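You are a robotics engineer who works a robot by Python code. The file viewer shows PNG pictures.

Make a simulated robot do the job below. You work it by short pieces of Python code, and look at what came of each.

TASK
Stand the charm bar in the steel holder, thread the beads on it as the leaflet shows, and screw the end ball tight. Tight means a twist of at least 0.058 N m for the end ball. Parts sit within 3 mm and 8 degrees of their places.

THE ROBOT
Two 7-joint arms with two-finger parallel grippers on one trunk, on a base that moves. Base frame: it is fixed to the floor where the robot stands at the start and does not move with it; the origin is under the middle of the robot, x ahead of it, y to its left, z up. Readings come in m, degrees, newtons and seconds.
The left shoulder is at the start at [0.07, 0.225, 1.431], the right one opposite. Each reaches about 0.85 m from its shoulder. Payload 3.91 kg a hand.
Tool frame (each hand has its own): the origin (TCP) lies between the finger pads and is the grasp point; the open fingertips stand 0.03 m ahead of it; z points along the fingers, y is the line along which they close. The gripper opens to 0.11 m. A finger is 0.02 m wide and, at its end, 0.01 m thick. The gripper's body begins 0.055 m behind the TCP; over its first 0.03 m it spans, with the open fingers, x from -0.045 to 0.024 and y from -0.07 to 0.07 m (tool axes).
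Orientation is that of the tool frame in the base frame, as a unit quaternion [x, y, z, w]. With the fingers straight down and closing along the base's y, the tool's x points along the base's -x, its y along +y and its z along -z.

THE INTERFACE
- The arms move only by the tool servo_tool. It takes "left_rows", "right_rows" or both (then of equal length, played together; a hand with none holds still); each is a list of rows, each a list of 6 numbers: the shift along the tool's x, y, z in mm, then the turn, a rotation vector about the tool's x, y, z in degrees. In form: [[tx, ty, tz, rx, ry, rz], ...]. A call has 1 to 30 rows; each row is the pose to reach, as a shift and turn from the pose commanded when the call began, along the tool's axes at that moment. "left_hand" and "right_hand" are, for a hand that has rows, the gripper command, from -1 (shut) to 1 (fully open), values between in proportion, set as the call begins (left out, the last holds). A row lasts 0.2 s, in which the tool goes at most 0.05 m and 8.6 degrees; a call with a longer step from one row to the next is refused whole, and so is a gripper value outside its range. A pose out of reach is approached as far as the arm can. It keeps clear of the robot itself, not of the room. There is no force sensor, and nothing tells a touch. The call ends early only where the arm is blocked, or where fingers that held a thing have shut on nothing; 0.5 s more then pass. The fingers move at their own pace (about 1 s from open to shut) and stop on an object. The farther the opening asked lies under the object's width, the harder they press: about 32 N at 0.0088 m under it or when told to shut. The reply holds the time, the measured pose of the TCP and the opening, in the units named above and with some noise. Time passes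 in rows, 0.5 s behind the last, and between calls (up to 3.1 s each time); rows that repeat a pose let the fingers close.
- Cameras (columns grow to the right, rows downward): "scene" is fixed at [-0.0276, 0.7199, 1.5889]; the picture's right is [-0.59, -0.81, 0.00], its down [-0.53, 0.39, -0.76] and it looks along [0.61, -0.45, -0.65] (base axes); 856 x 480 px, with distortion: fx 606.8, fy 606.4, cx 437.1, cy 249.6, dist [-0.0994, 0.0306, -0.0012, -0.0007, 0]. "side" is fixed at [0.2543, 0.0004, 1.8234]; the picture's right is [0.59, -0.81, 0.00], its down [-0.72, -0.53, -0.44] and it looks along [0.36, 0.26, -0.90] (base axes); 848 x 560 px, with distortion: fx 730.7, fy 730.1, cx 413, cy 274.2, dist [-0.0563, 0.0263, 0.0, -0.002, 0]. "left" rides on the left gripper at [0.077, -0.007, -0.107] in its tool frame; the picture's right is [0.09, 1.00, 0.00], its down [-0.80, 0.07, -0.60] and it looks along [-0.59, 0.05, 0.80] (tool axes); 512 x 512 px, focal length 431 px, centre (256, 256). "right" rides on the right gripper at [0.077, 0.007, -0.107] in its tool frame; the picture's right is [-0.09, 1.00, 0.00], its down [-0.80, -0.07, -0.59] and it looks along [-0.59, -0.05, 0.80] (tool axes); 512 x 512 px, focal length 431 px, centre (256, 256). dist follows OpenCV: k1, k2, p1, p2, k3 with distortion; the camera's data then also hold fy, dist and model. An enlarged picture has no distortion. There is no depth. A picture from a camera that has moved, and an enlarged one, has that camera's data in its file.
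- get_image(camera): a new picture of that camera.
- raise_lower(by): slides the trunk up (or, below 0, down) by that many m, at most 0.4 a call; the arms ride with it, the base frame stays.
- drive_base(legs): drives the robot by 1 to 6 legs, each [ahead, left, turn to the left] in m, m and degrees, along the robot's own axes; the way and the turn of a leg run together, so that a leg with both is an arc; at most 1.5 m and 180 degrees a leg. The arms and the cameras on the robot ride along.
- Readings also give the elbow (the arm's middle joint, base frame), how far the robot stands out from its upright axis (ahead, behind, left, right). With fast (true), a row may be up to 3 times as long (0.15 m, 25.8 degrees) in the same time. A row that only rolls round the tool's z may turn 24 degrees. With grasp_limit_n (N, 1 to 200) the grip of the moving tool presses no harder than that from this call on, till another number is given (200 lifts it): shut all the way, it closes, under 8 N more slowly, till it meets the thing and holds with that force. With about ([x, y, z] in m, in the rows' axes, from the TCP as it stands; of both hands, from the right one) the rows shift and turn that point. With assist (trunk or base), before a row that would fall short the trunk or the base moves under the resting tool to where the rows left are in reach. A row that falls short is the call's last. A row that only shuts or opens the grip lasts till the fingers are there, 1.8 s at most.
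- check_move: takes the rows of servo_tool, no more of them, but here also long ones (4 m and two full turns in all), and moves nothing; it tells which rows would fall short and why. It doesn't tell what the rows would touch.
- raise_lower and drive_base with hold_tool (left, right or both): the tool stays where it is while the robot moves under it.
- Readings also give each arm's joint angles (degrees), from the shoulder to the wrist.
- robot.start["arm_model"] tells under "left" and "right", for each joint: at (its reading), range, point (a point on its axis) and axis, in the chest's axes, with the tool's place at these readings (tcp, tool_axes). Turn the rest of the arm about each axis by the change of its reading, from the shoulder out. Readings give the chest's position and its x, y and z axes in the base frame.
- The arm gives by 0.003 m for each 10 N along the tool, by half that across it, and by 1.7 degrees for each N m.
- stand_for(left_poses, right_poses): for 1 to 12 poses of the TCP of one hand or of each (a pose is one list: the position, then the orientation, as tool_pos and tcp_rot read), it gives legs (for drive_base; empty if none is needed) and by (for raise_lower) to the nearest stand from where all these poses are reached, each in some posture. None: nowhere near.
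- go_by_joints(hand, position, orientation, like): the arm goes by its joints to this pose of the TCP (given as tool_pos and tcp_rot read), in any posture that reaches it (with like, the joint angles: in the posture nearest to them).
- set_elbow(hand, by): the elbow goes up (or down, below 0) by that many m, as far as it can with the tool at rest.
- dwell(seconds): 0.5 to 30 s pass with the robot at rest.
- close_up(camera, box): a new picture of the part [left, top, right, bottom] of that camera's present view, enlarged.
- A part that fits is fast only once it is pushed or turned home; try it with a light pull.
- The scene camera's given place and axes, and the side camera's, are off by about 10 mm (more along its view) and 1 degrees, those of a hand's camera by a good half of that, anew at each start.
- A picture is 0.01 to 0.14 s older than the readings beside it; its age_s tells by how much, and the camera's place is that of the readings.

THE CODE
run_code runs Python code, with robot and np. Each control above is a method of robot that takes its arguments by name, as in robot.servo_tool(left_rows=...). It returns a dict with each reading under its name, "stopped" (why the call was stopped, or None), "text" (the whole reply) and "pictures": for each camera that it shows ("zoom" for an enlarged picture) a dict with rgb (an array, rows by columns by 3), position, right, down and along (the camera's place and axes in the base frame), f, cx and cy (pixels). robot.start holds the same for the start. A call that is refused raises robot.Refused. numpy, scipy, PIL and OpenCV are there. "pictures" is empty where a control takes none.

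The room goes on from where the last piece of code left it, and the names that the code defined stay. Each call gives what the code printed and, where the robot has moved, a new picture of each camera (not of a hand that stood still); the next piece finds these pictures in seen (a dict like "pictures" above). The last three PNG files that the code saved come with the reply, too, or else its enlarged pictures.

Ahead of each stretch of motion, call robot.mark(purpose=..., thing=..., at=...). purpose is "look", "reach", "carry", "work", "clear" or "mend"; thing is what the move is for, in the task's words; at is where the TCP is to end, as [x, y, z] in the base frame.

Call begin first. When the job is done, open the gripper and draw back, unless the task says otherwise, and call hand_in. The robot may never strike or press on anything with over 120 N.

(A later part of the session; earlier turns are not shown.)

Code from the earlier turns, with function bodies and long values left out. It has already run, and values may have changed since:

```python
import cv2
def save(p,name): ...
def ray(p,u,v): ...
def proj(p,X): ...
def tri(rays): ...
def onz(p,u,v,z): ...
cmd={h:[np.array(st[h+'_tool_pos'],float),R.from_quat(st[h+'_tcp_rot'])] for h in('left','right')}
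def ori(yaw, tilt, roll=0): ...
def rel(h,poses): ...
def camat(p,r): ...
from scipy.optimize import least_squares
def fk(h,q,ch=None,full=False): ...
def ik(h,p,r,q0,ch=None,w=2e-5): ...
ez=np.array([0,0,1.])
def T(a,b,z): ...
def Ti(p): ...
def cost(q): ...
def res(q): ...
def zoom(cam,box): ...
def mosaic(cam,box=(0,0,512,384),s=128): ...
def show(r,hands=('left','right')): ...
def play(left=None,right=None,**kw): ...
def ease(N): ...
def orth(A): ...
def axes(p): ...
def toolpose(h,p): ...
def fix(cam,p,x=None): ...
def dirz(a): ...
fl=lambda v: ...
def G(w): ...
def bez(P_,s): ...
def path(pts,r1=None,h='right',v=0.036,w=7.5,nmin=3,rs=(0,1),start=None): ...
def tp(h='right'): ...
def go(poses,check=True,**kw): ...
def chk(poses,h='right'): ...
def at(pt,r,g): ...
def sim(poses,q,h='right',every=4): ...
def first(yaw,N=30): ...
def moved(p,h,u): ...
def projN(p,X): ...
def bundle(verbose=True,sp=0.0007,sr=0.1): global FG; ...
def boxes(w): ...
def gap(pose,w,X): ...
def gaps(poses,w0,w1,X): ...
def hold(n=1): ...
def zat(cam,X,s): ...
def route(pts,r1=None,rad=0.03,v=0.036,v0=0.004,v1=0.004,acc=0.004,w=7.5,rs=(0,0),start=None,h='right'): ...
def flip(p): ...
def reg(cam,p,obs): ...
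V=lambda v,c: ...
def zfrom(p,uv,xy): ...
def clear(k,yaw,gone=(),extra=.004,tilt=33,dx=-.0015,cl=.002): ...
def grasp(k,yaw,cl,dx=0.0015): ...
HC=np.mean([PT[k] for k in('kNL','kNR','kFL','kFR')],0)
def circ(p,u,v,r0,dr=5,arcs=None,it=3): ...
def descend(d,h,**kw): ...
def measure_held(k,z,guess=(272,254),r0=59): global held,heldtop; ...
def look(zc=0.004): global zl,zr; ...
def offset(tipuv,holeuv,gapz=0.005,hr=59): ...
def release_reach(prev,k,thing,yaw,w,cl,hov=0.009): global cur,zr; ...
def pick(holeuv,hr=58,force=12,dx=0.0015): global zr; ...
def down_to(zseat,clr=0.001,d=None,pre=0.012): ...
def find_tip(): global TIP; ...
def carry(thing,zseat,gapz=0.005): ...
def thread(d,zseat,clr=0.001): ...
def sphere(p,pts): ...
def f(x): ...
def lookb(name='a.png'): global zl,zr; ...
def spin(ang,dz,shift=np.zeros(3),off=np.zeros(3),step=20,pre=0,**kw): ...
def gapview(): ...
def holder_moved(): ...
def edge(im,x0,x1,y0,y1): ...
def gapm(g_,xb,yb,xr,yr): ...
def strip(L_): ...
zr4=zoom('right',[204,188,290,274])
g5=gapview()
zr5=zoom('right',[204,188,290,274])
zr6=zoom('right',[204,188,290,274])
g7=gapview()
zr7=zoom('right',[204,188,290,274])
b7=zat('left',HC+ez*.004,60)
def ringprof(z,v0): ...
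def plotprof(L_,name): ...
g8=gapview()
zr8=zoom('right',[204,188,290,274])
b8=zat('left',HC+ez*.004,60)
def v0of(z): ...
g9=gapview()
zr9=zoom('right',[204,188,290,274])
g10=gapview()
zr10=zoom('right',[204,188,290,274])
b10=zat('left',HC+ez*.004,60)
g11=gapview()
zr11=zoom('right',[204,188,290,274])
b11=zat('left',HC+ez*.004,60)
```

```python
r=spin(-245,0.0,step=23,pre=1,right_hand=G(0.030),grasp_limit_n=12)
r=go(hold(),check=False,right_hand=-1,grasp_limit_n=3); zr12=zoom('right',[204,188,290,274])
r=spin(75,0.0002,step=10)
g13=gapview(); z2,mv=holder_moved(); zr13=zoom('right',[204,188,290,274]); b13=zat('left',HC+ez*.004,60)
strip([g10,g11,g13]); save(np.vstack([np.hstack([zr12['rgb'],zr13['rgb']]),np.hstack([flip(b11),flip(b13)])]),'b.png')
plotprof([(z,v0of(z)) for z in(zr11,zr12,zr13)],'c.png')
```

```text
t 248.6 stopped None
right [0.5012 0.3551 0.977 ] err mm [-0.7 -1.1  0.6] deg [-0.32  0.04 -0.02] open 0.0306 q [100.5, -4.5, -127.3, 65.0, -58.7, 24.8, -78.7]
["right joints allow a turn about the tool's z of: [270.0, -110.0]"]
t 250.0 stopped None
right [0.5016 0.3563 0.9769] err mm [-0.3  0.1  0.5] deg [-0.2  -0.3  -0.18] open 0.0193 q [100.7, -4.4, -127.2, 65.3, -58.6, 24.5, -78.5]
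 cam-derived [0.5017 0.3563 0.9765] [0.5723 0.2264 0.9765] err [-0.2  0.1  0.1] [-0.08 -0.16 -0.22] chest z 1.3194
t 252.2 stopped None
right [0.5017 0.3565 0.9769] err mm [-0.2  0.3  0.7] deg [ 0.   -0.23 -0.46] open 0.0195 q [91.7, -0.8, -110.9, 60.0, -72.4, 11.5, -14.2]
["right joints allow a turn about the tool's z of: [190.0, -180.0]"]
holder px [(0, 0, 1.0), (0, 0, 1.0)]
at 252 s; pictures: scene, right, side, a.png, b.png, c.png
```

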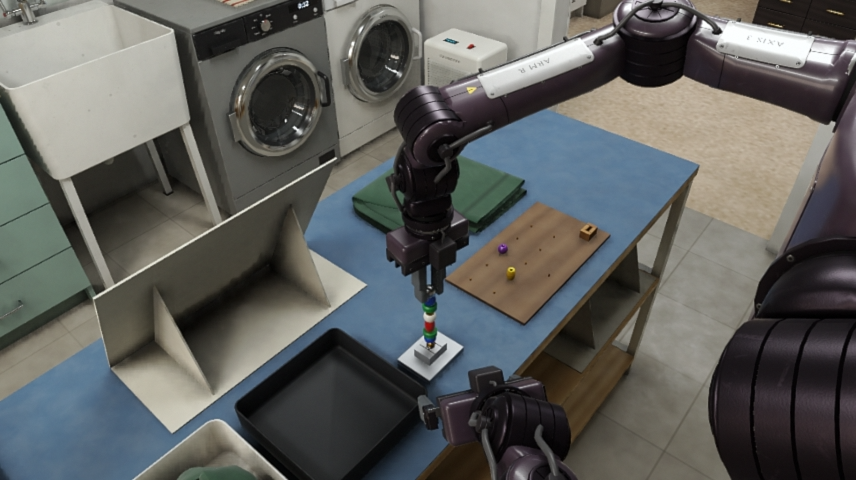

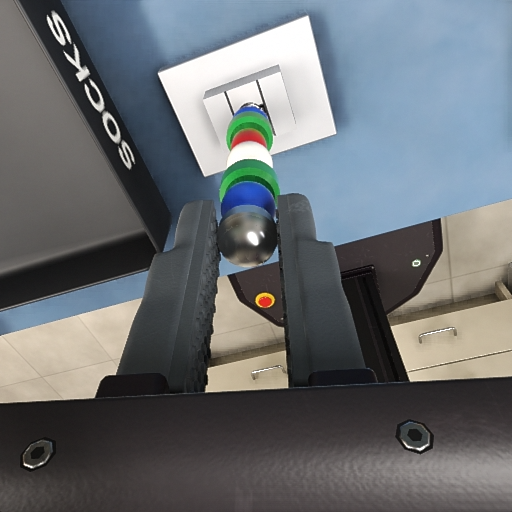

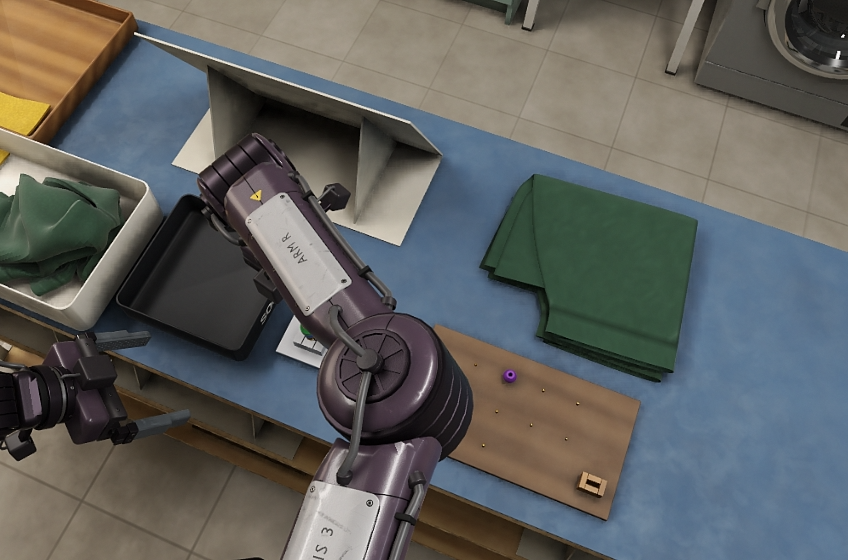

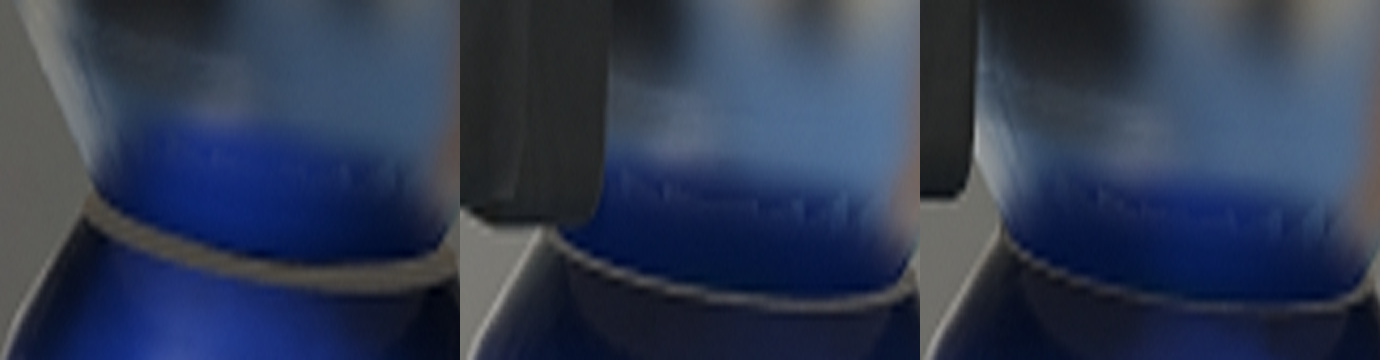

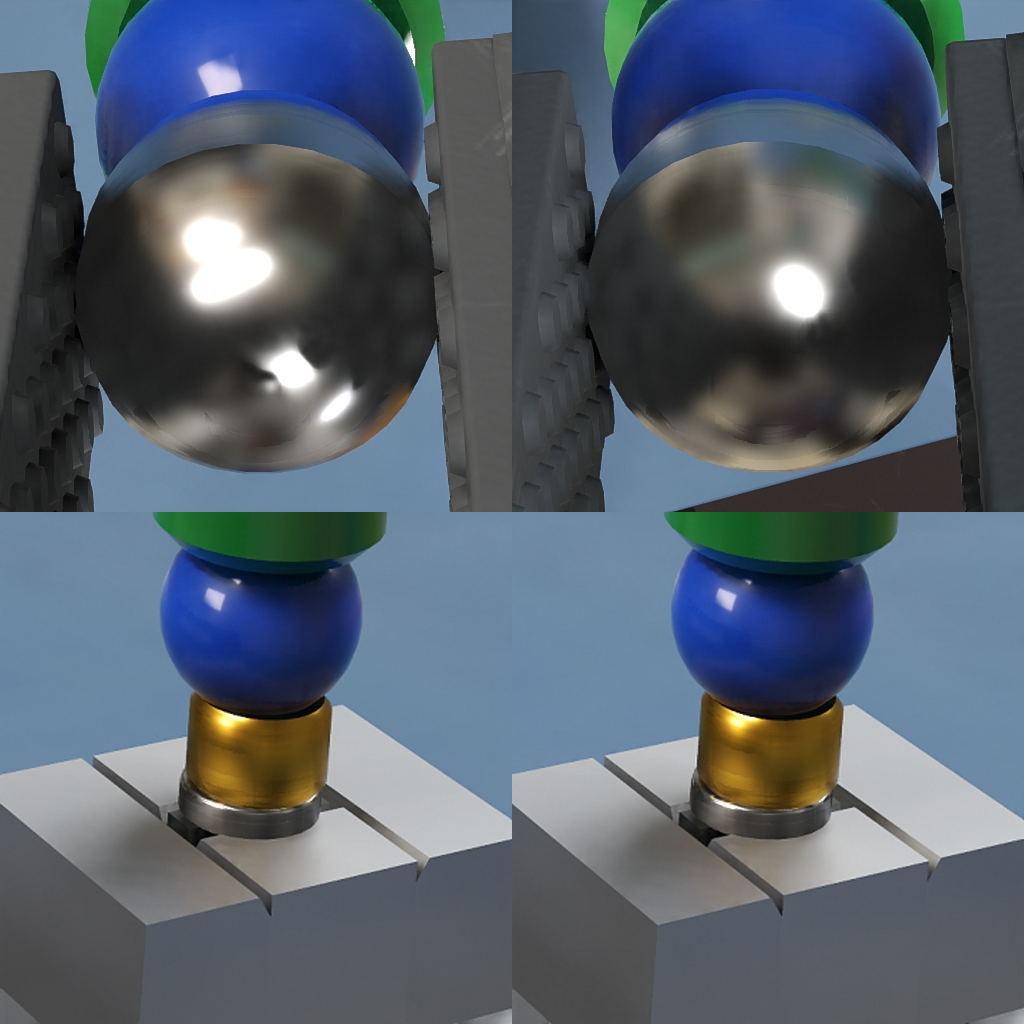

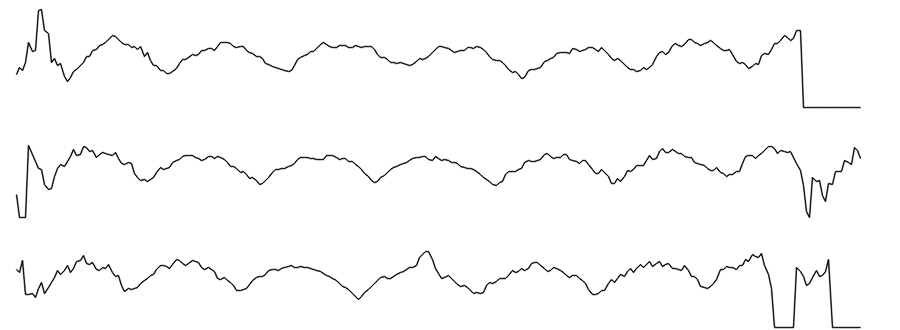

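```python
def phase(z):
    xs,e=ringprof(z,v0of(z)); k=(xs>145)&(xs<352); th=np.degrees(np.arcsin((xs[k]-257)/192.)); c=np.sum((e[k]-e[k].mean())*np.exp(2j*np.pi*th/11.25))
    return np.angle(c)/2/np.pi*11.25
print([round(phase(z),1) for z in(zr6,zr7,zr8,zr9,zr10,zr11,zr12,zr13)])
last=phase(zr13); HS=[]
def tighten(ang,**kw):
    global last,zrN,bN,gN
    r=spin(ang,0.0,step=5,**kw); z2,mv=holder_moved(); zrN=zoom('right',[204,188,290,274]); ph=phase(zrN); slip=(last-ph+1)%11.25-1; last=ph
    HS.append((cmd['right'][1],mosaic('right',(128,0,384,256))))
    print('slip mod 11.25 = %.1f (full slip would read %.1f)'%(slip,ang%11.25)); bN=zat('left',HC+ez*.004,60); gN=gapview()
    save(np.hstack([zrN['rgb'],flip(gN),flip(bN)]),'a.png'); return slip,mv
s_,mv=tighten(17,right_hand=-1,grasp_limit_n=10)
```

```text
[np.float64(1.2), np.float64(0.7), np.float64(-1.5), np.float64(-1.1), np.float64(-2.7), np.float64(-3.5), np.float64(5.4), np.float64(3.7)]
t 253.3 stopped None
right [0.5014 0.3566 0.9767] err mm [-0.5  0.4  0.5] deg [-0.23  0.03 -0.13] open 0.0187 q [92.3, -1.2, -112.2, 60.0, -71.8, 12.7, 3.2]
["right joints allow a turn about the tool's z of: [180.0, -200.0]"]
holder px [(0, 0, 1.0), (0, 0, 1.0)]
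slip mod 11.25 = 0.2 (full slip would read 5.8)
at 253 s; pictures: scene, right, side, a.png
```

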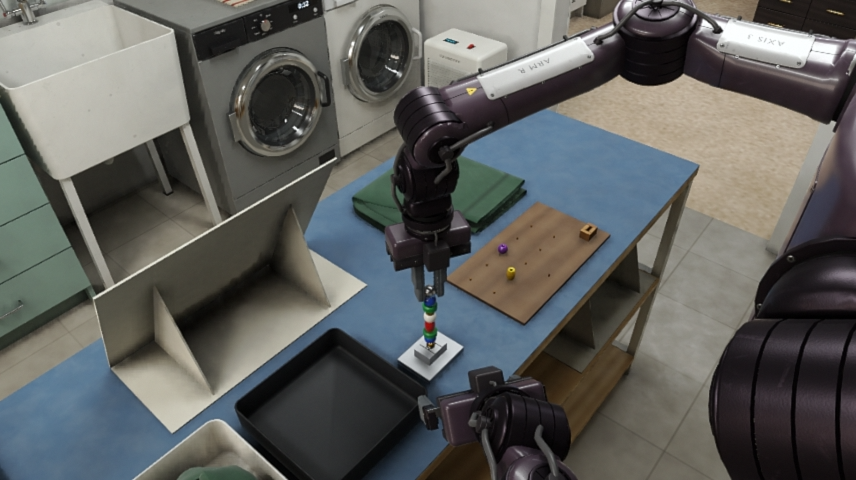

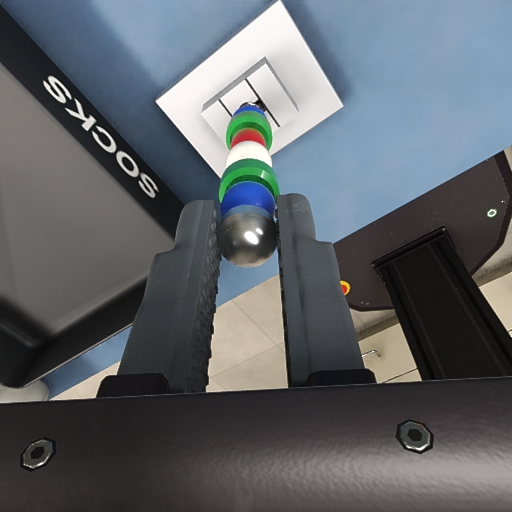

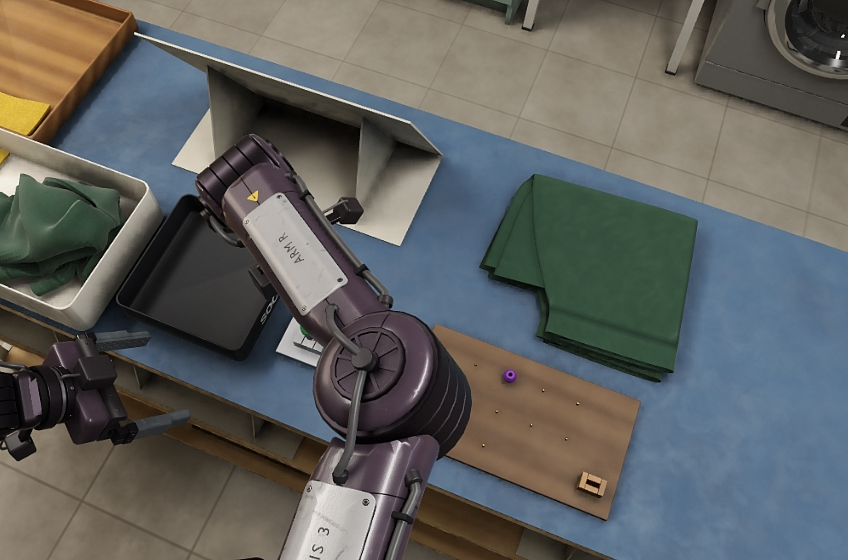

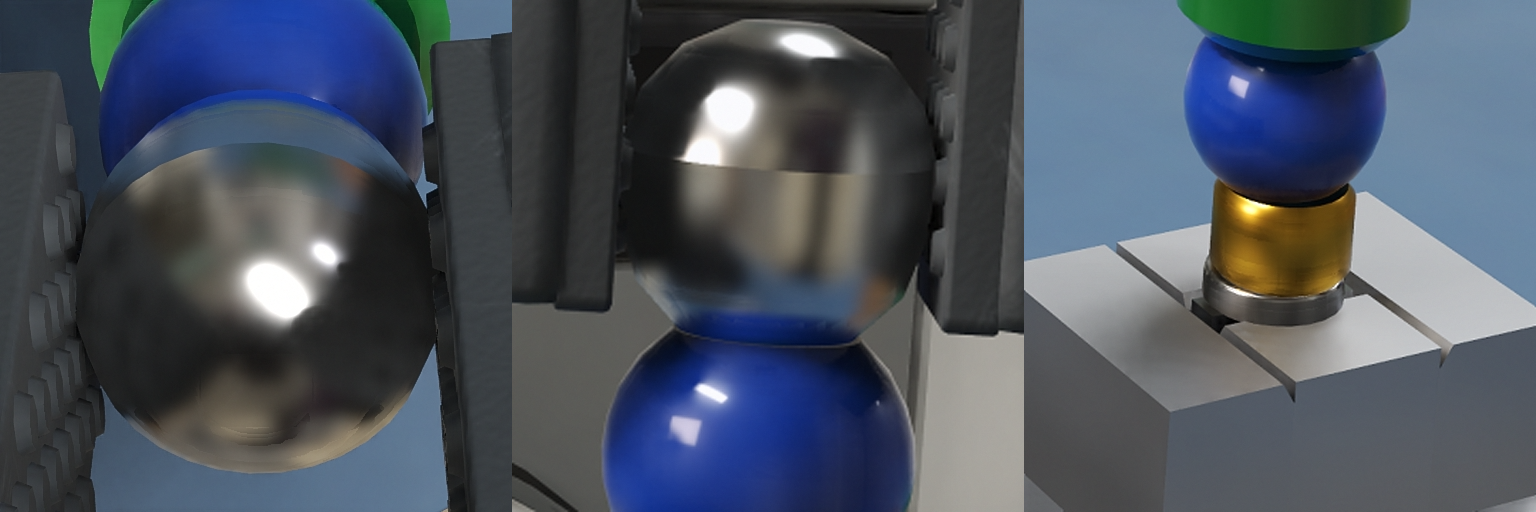

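```python
for i in range(4):
    s_,mv=tighten(17)
    if s_>1.5 or mv>1.5: break
```

```text
t 254.4 stopped None
right [0.5025 0.3558 0.977 ] err mm [ 0.6 -0.4  0.8] deg [-0.07 -0.22  0.07] open 0.0187 q [92.2, -0.7, -111.6, 60.8, -72.0, 12.0, 20.1]
["right joints allow a turn about the tool's z of: [160.0, -220.0]"]
holder px [(0, 0, 1.0), (0, 0, 1.0)]
slip mod 11.25 = 0.6 (full slip would read 5.8)
t 255.6 stopped None
right [0.5015 0.3567 0.976 ] err mm [-0.4  0.5 -0.2] deg [-0.3  -0.11  0.3 ] open 0.0187 q [92.0, -1.2, -111.6, 59.8, -72.2, 12.2, 36.4]
["right joints allow a turn about the tool's z of: [140.0, -230.0]"]
holder px [(0, 0, 1.0), (0, 0, 1.0)]
slip mod 11.25 = 0.9 (full slip would read 5.8)
t 256.7 stopped None
right [0.5015 0.3562 0.976 ] err mm [-0.4 -0.  -0.2] deg [-0.22  0.29  0.3 ] open 0.0187 q [92.5, -1.3, -112.5, 59.9, -71.6, 13.4, 53.6]
["right joints allow a turn about the tool's z of: [120.0, -250.0]"]
holder px [(0, 0, 1.0), (0, 0, 1.0)]
slip mod 11.25 = 0.6 (full slip would read 5.8)
t 258.0 stopped None
right [0.502  0.3562 0.9762] err mm [ 0.1 -0.  -0. ] deg [-0.09  0.08  0.04] open 0.0189 q [92.4, -1.2, -112.3, 59.8, -71.6, 13.1, 70.9]
["right joints allow a turn about the tool's z of: [110.0, -270.0]"]
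holder px [(0, 0, 1.0), (0, 0, 1.0)]
slip mod 11.25 = 2.8 (full slip would read 5.8)
at 258 s; pictures: scene, right, side, a.png
```

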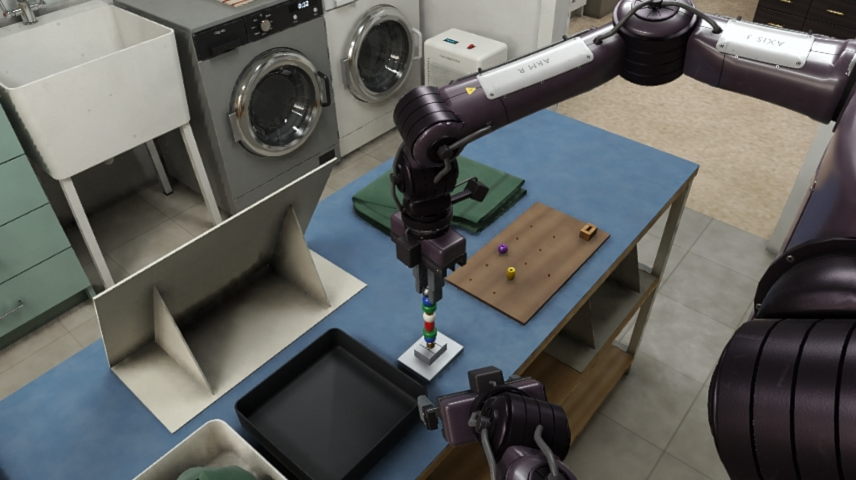

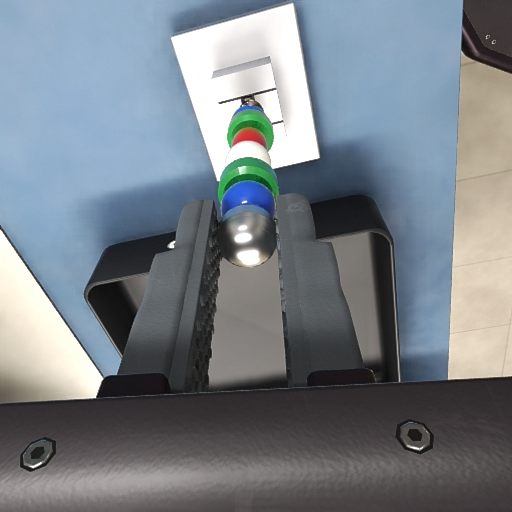

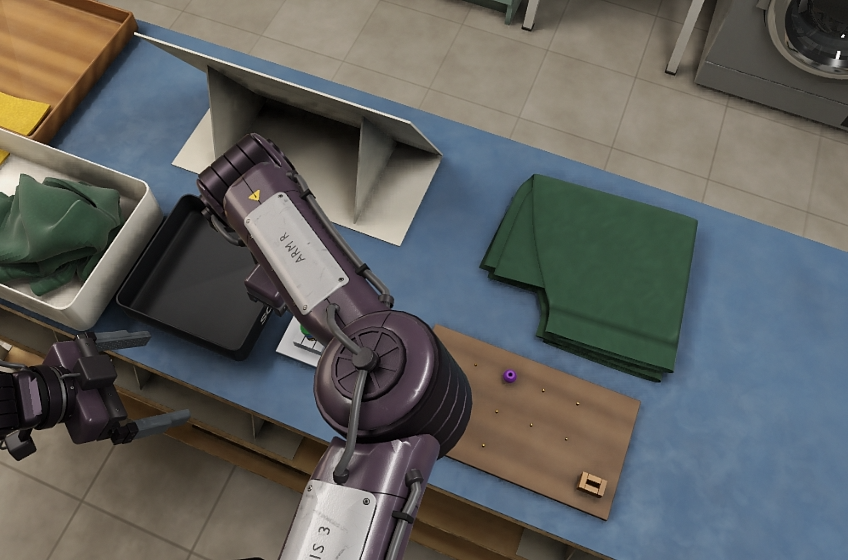

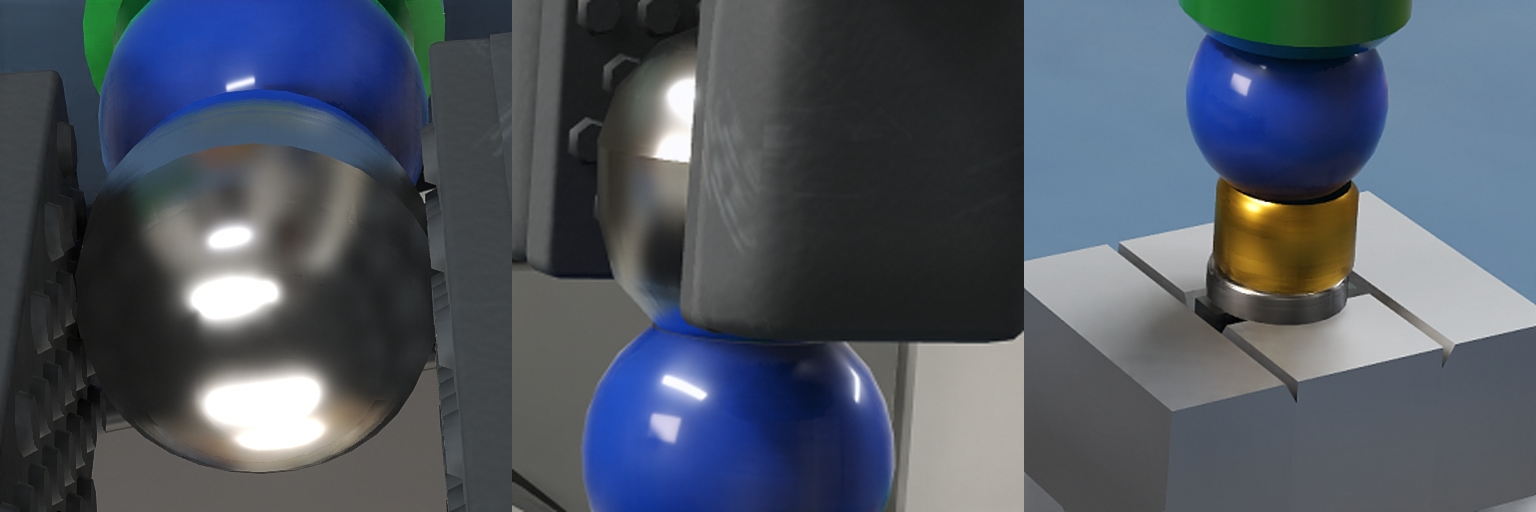

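```python
s_,mv=tighten(17)
def ringv(z):
    im=z['rgb']; return edge(im,225,290,v0of(z)-5,v0of(z)+8)[0]
zA=zrN; gA=gN; bA=bN; p0=cmd['right'][0].copy()
robot.mark(purpose='work',thing='charm bar',at=fl(p0-ez*0.003))
r=go([(p0-ez*0.003*s,cmd['right'][1]) for s in(0.25,0.55,0.85,1)],check=False)
zB=zoom('right',[204,188,290,274]); gB=gapview(); bB=zat('left',HC+ez*.004,60); holder_moved()
print('ring row',ringv(zA),ringv(zB),'slide mm',(ringv(zB)-ringv(zA))/9.7)
save(np.vstack([np.hstack([zA['rgb'],flip(gA),flip(bA)]),np.hstack([zB['rgb'],flip(gB),flip(bB)])]),'a.png'); print(gA['cy'],gB['cy'],bA['cy'],bB['cy'])
```

```text
t 259.3 stopped None
right [0.5016 0.3563 0.9758] err mm [-0.3  0.1 -0.4] deg [ 0.07 -0.09 -0.08] open 0.0189 q [92.3, -0.9, -112.1, 60.5, -71.4, 12.5, 88.1]
["right joints allow a turn about the tool's z of: [90.0, -280.0]"]
holder px [(0, 0, 1.0), (0, 0, 1.0)]
slip mod 11.25 = 2.4 (full slip would read 5.8)
t 260.2 stopped None
right [0.5007 0.3555 0.9768] err mm [-1.2 -0.7  3.6] deg [ 0.07 -0.09 -0.08] open 0.0189 q [92.2, -0.9, -112.1, 60.2, -71.4, 12.5, 87.9]
 cam-derived [0.503  0.3553 0.976 ] [0.5732 0.2251 0.976 ] err [ 1.1 -0.9  2.8] [-0.01 -0.24 -0.02] chest z 1.3192
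holder px [(0, 0, 1.0), (0, 0, 1.0)]
ring row 147.59914425335583 147.40998507807407 slide mm -0.01950094590533598
268.8 268.8 1425.1 1425.1
at 260 s; pictures: scene, right, side, a.png
```

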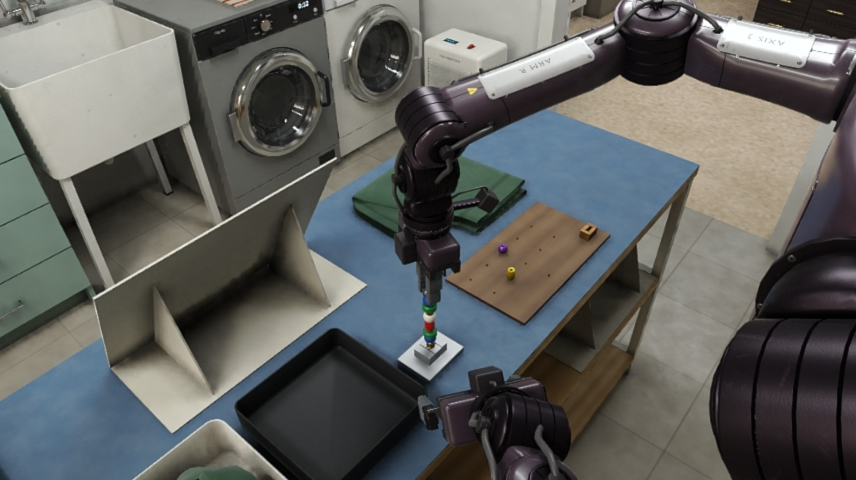

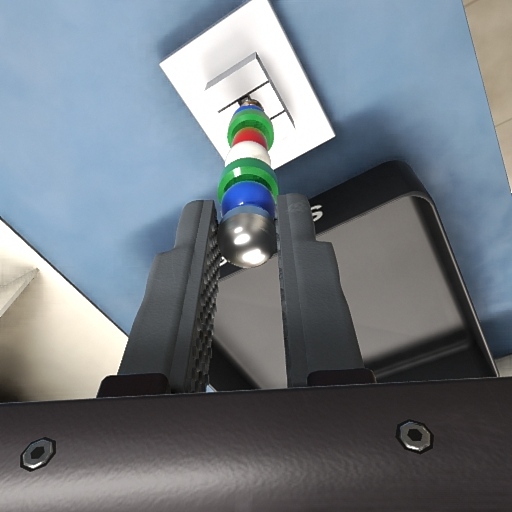

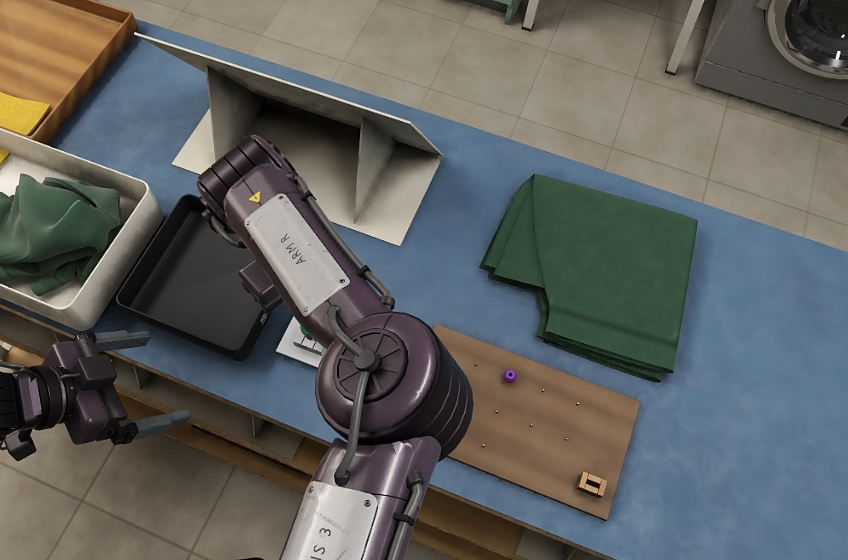

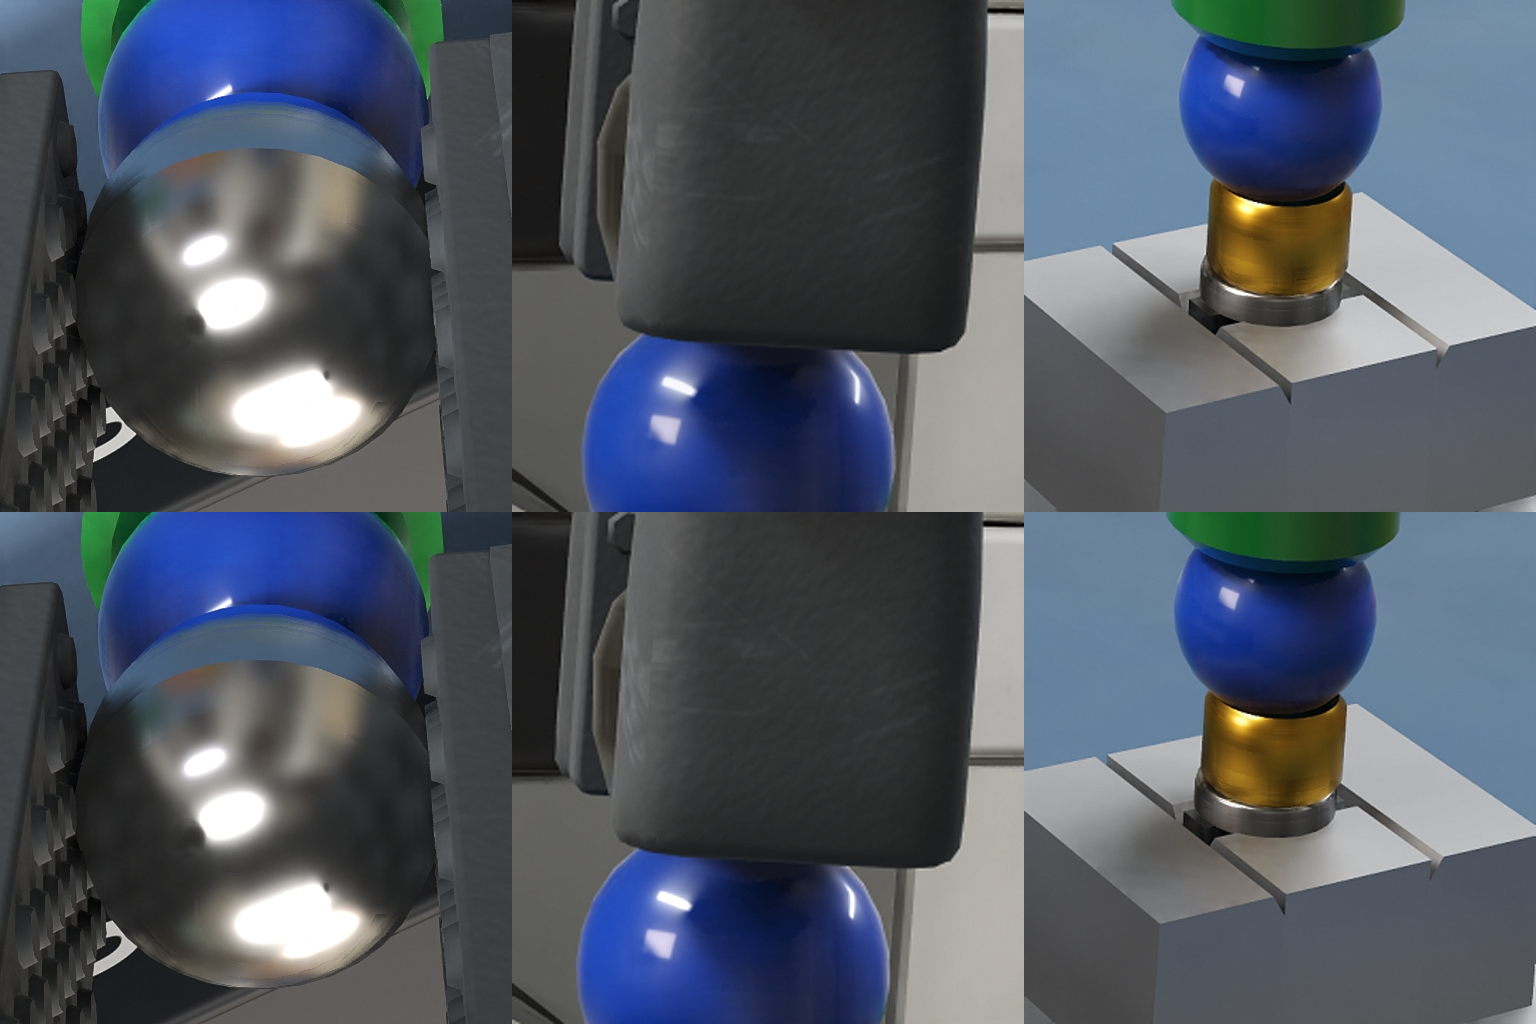

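```python
import inspect
print(cmd['right'], p0)
z = zat('left',HC+ez*0.065,200); save(z,'a.png')
save(robot.get_image(camera='scene')['pictures']['scene'],'b.png')
save(robot.get_image(camera='right')['pictures']['right'],'c.png')
```

```text
[array([0.5019, 0.3562, 0.9732]), Rotation.from_matrix(array([[-0.1942, -0.981 , -0.    ],
                            [-0.981 ,  0.1942,  0.    ],
                            [-0.    ,  0.    , -1.    ]]))] [0.5019 0.3562 0.9762]
at 260 s; pictures: a.png, b.png, c.png
```

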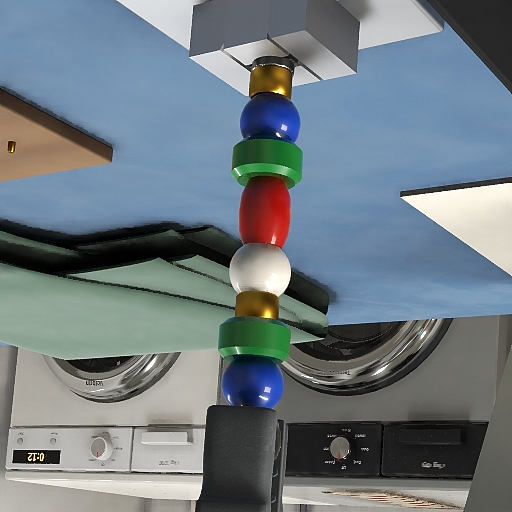

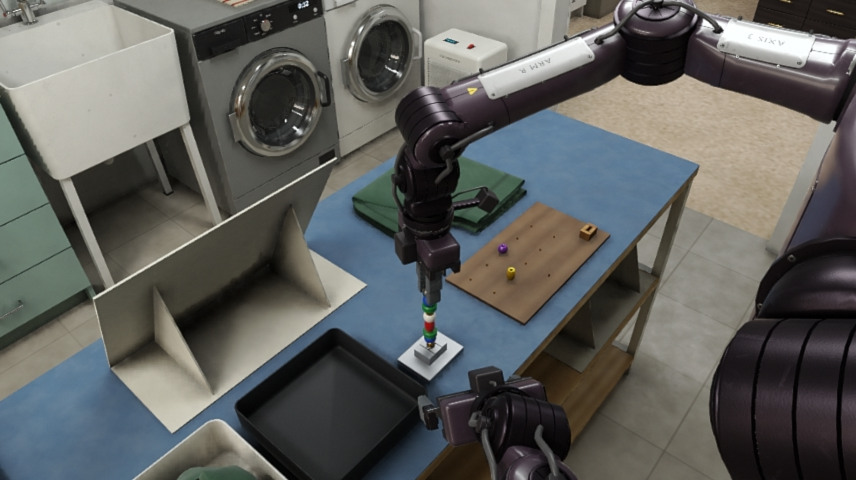

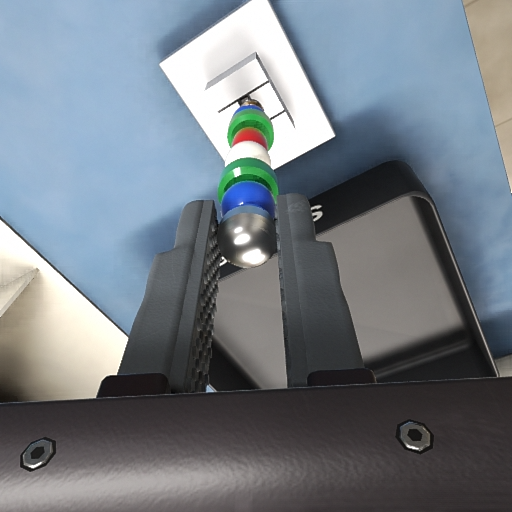

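```python
robot.mark(purpose='work',thing='end ball',at=fl(p0))
zr0=zoom('right',[204,188,290,274]); print('phase now',phase(zr0),'last',last); last=phase(zr0)
r=spin(8,-0.003,step=3)
z2,mv=holder_moved(); zrN=zoom('right',[204,188,290,274]); ph=phase(zrN); slip=(last-ph+1)%11.25-1; last=ph
print('slip',slip)
bN=zat('left',HC+ez*.004,60); gN=gapview()
save(np.hstack([zr0['rgb'],zrN['rgb']]),'a.png'); save(np.hstack([flip(gN),flip(bN)]),'b.png')
```

```text
phase now -3.9172223849278756 last -3.8274928592511075
t 261.4 stopped None
right [0.5006 0.3556 0.9768] err mm [-1.3 -0.6  0.6] deg [-0.25 -0.04  0.24] open 0.0189 q [91.3, -0.9, -110.4, 59.6, -72.9, 11.1, 94.8]
["right joints allow a turn about the tool's z of: [80.0, -290.0]"]
holder px [(0, 0, 1.0), (0, 0, 1.0)]
slip 0.5840122655817601
at 261 s; pictures: scene, right, side, a.png, b.png
```

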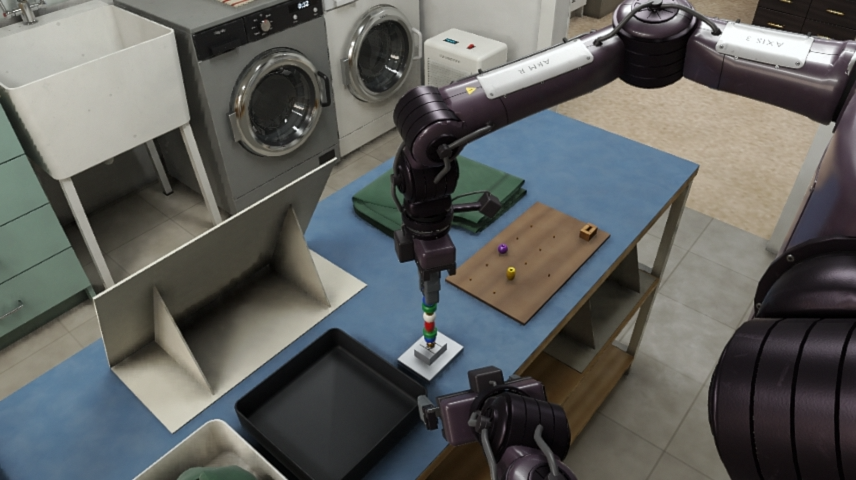

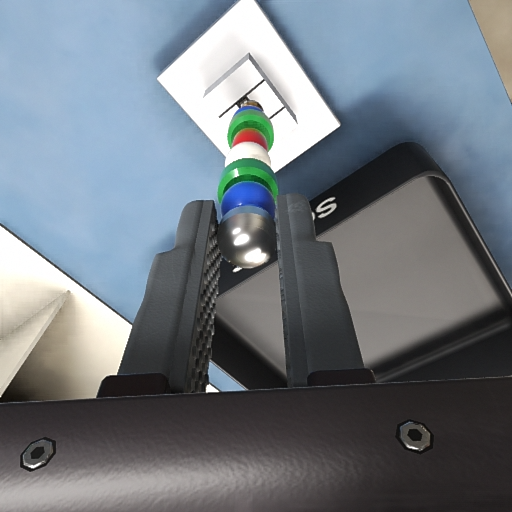

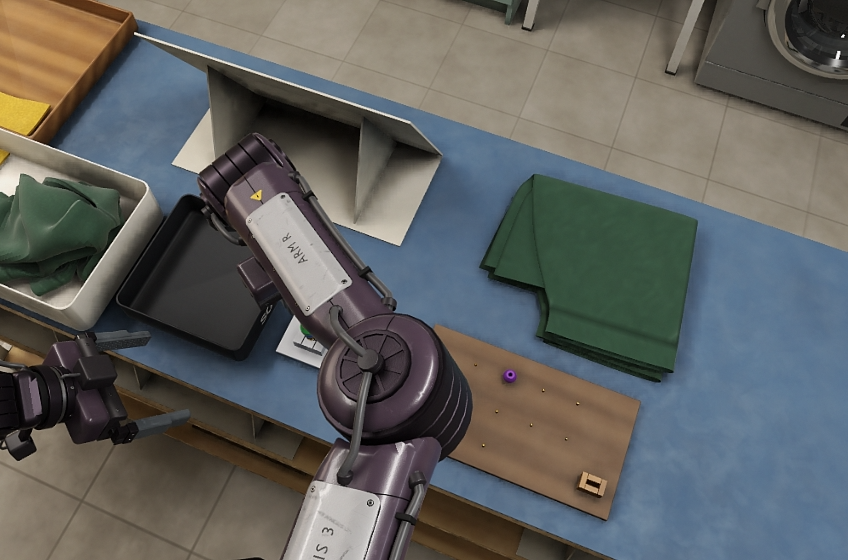

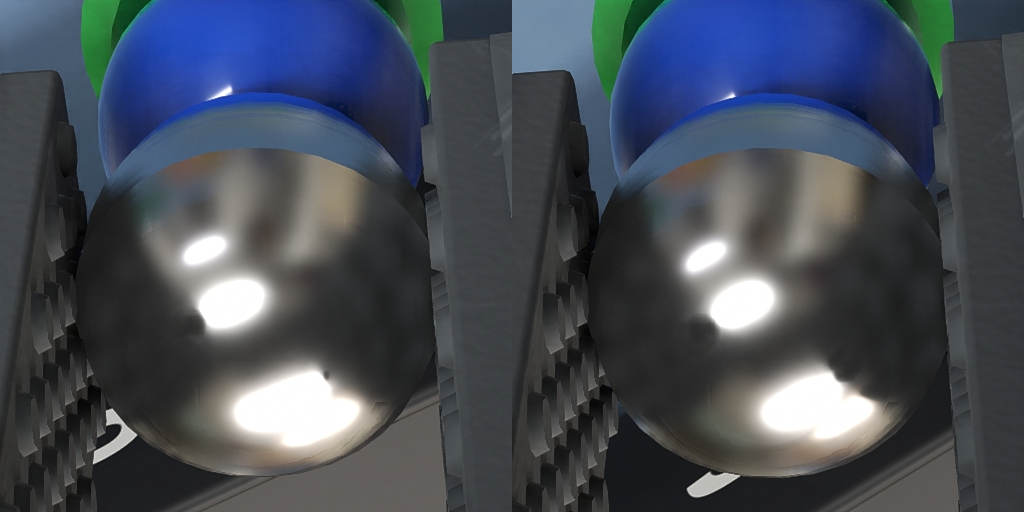

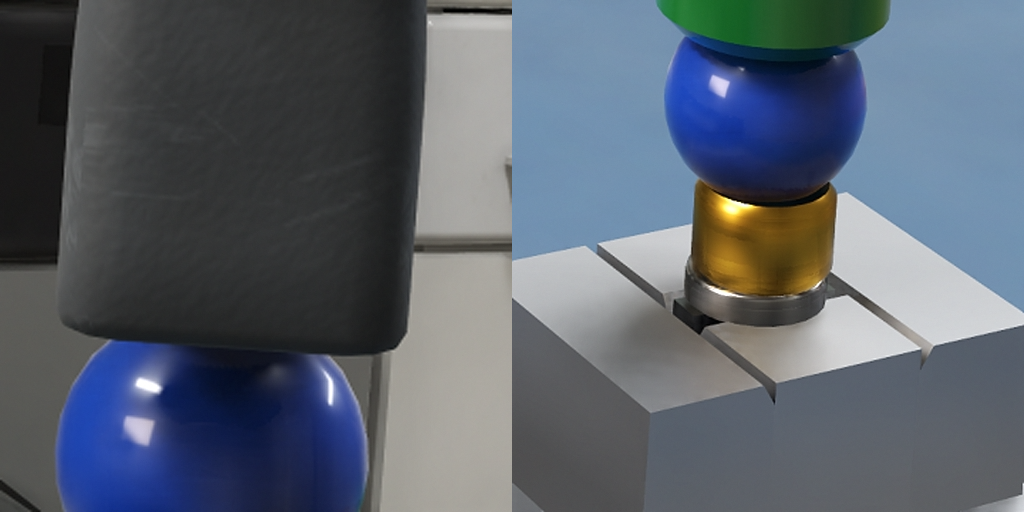

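```python
robot.mark(purpose='work',thing='end ball',at=fl(p0))
for i in range(4):
    s,mv=tighten(17)
    if mv>3 or 4.6<s<7: break
print(i,s,mv)
```

```text
t 262.5 stopped None
right [0.5007 0.3555 0.9772] err mm [-1.2 -0.7  1. ] deg [-0.1  0.2  0.2] open 0.0194 q [91.4, -0.8, -110.3, 59.6, -73.0, 11.2, 111.8]
["right joints allow a turn about the tool's z of: [70.0, -310.0]"]
holder px [(0, 0, 1.0), (0, 0, 1.0)]
slip mod 11.25 = -0.1 (full slip would read 5.8)
t 263.7 stopped None
right [0.5002 0.357  0.9766] err mm [-1.7  0.8  0.4] deg [-0.22 -0.07  0.03] open 0.0193 q [91.0, -0.7, -109.7, 59.6, -73.4, 10.4, 128.8]
["right joints allow a turn about the tool's z of: [50.0, -330.0]"]
holder px [(0, 0, 1.0), (0, 0, 1.0)]
slip mod 11.25 = 5.4 (full slip would read 5.8)
1 5.414553864982477 0.0
at 264 s; pictures: scene, right, side, a.png
```

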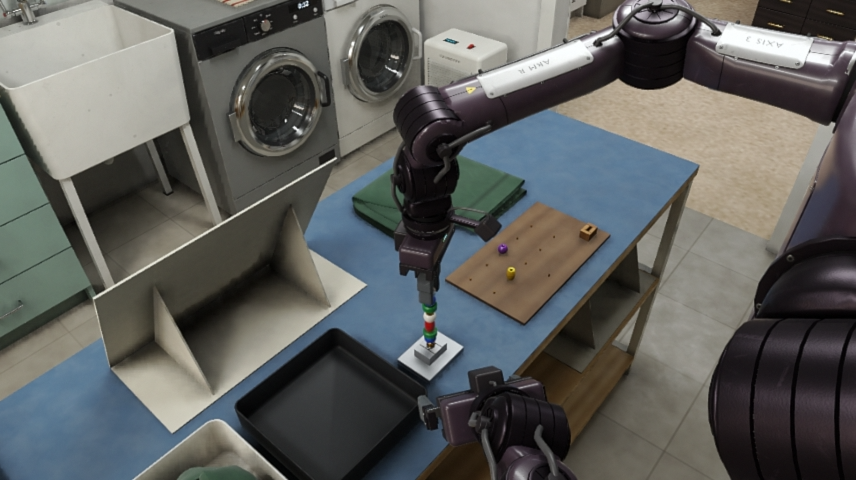

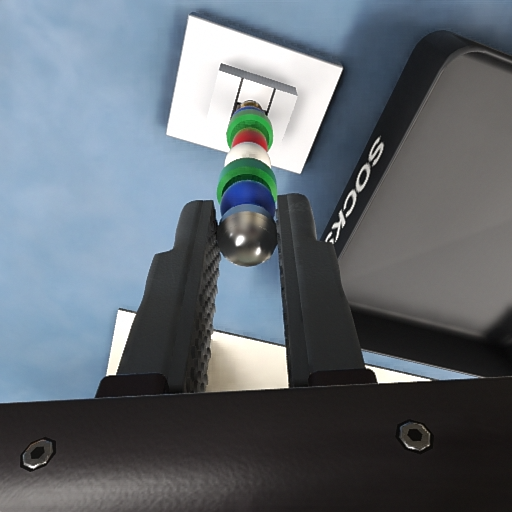

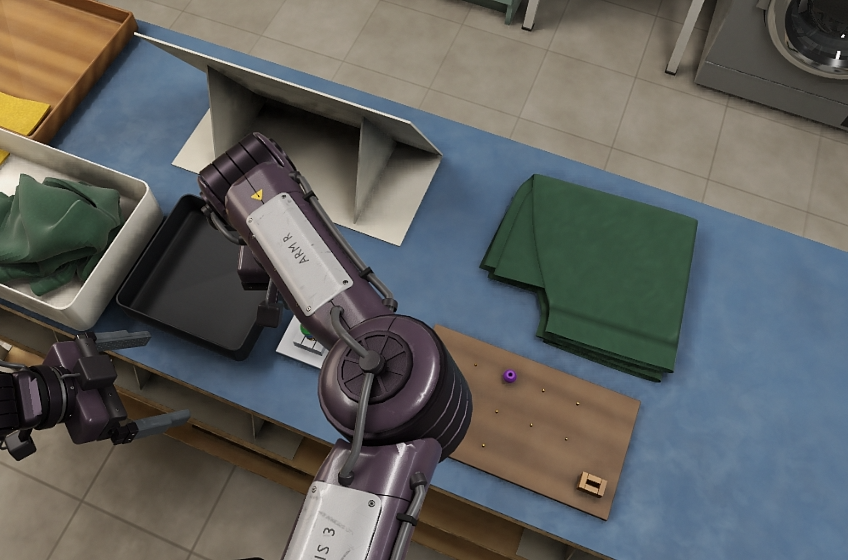

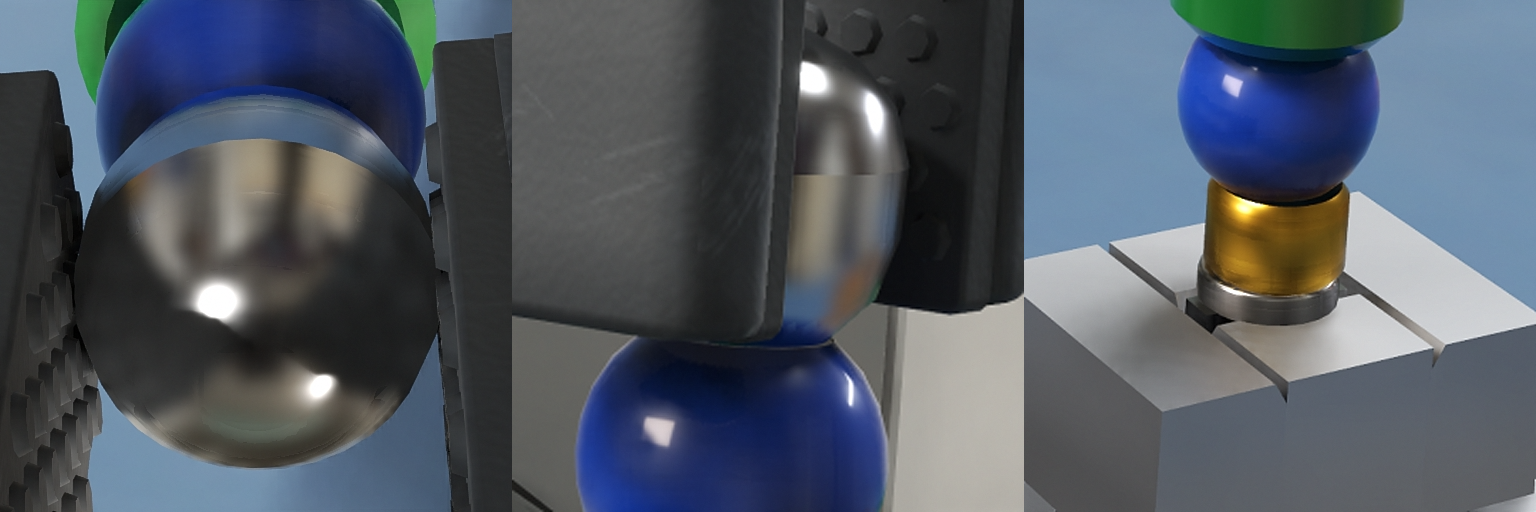

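```python
s,mv=tighten(8)
```

```text
t 264.5 stopped None
right [0.5003 0.3571 0.9766] err mm [-1.6  0.9  0.4] deg [-0.36  0.03  0.16] open 0.019 q [91.5, -0.9, -110.3, 59.6, -73.3, 11.3, 136.9]
["right joints allow a turn about the tool's z of: [40.0, -330.0]"]
holder px [(0, 0, 1.0), (0, 0, 1.0)]
slip mod 11.25 = 7.7 (full slip would read 8.0)
at 264 s; pictures: scene, right, side, a.png
```

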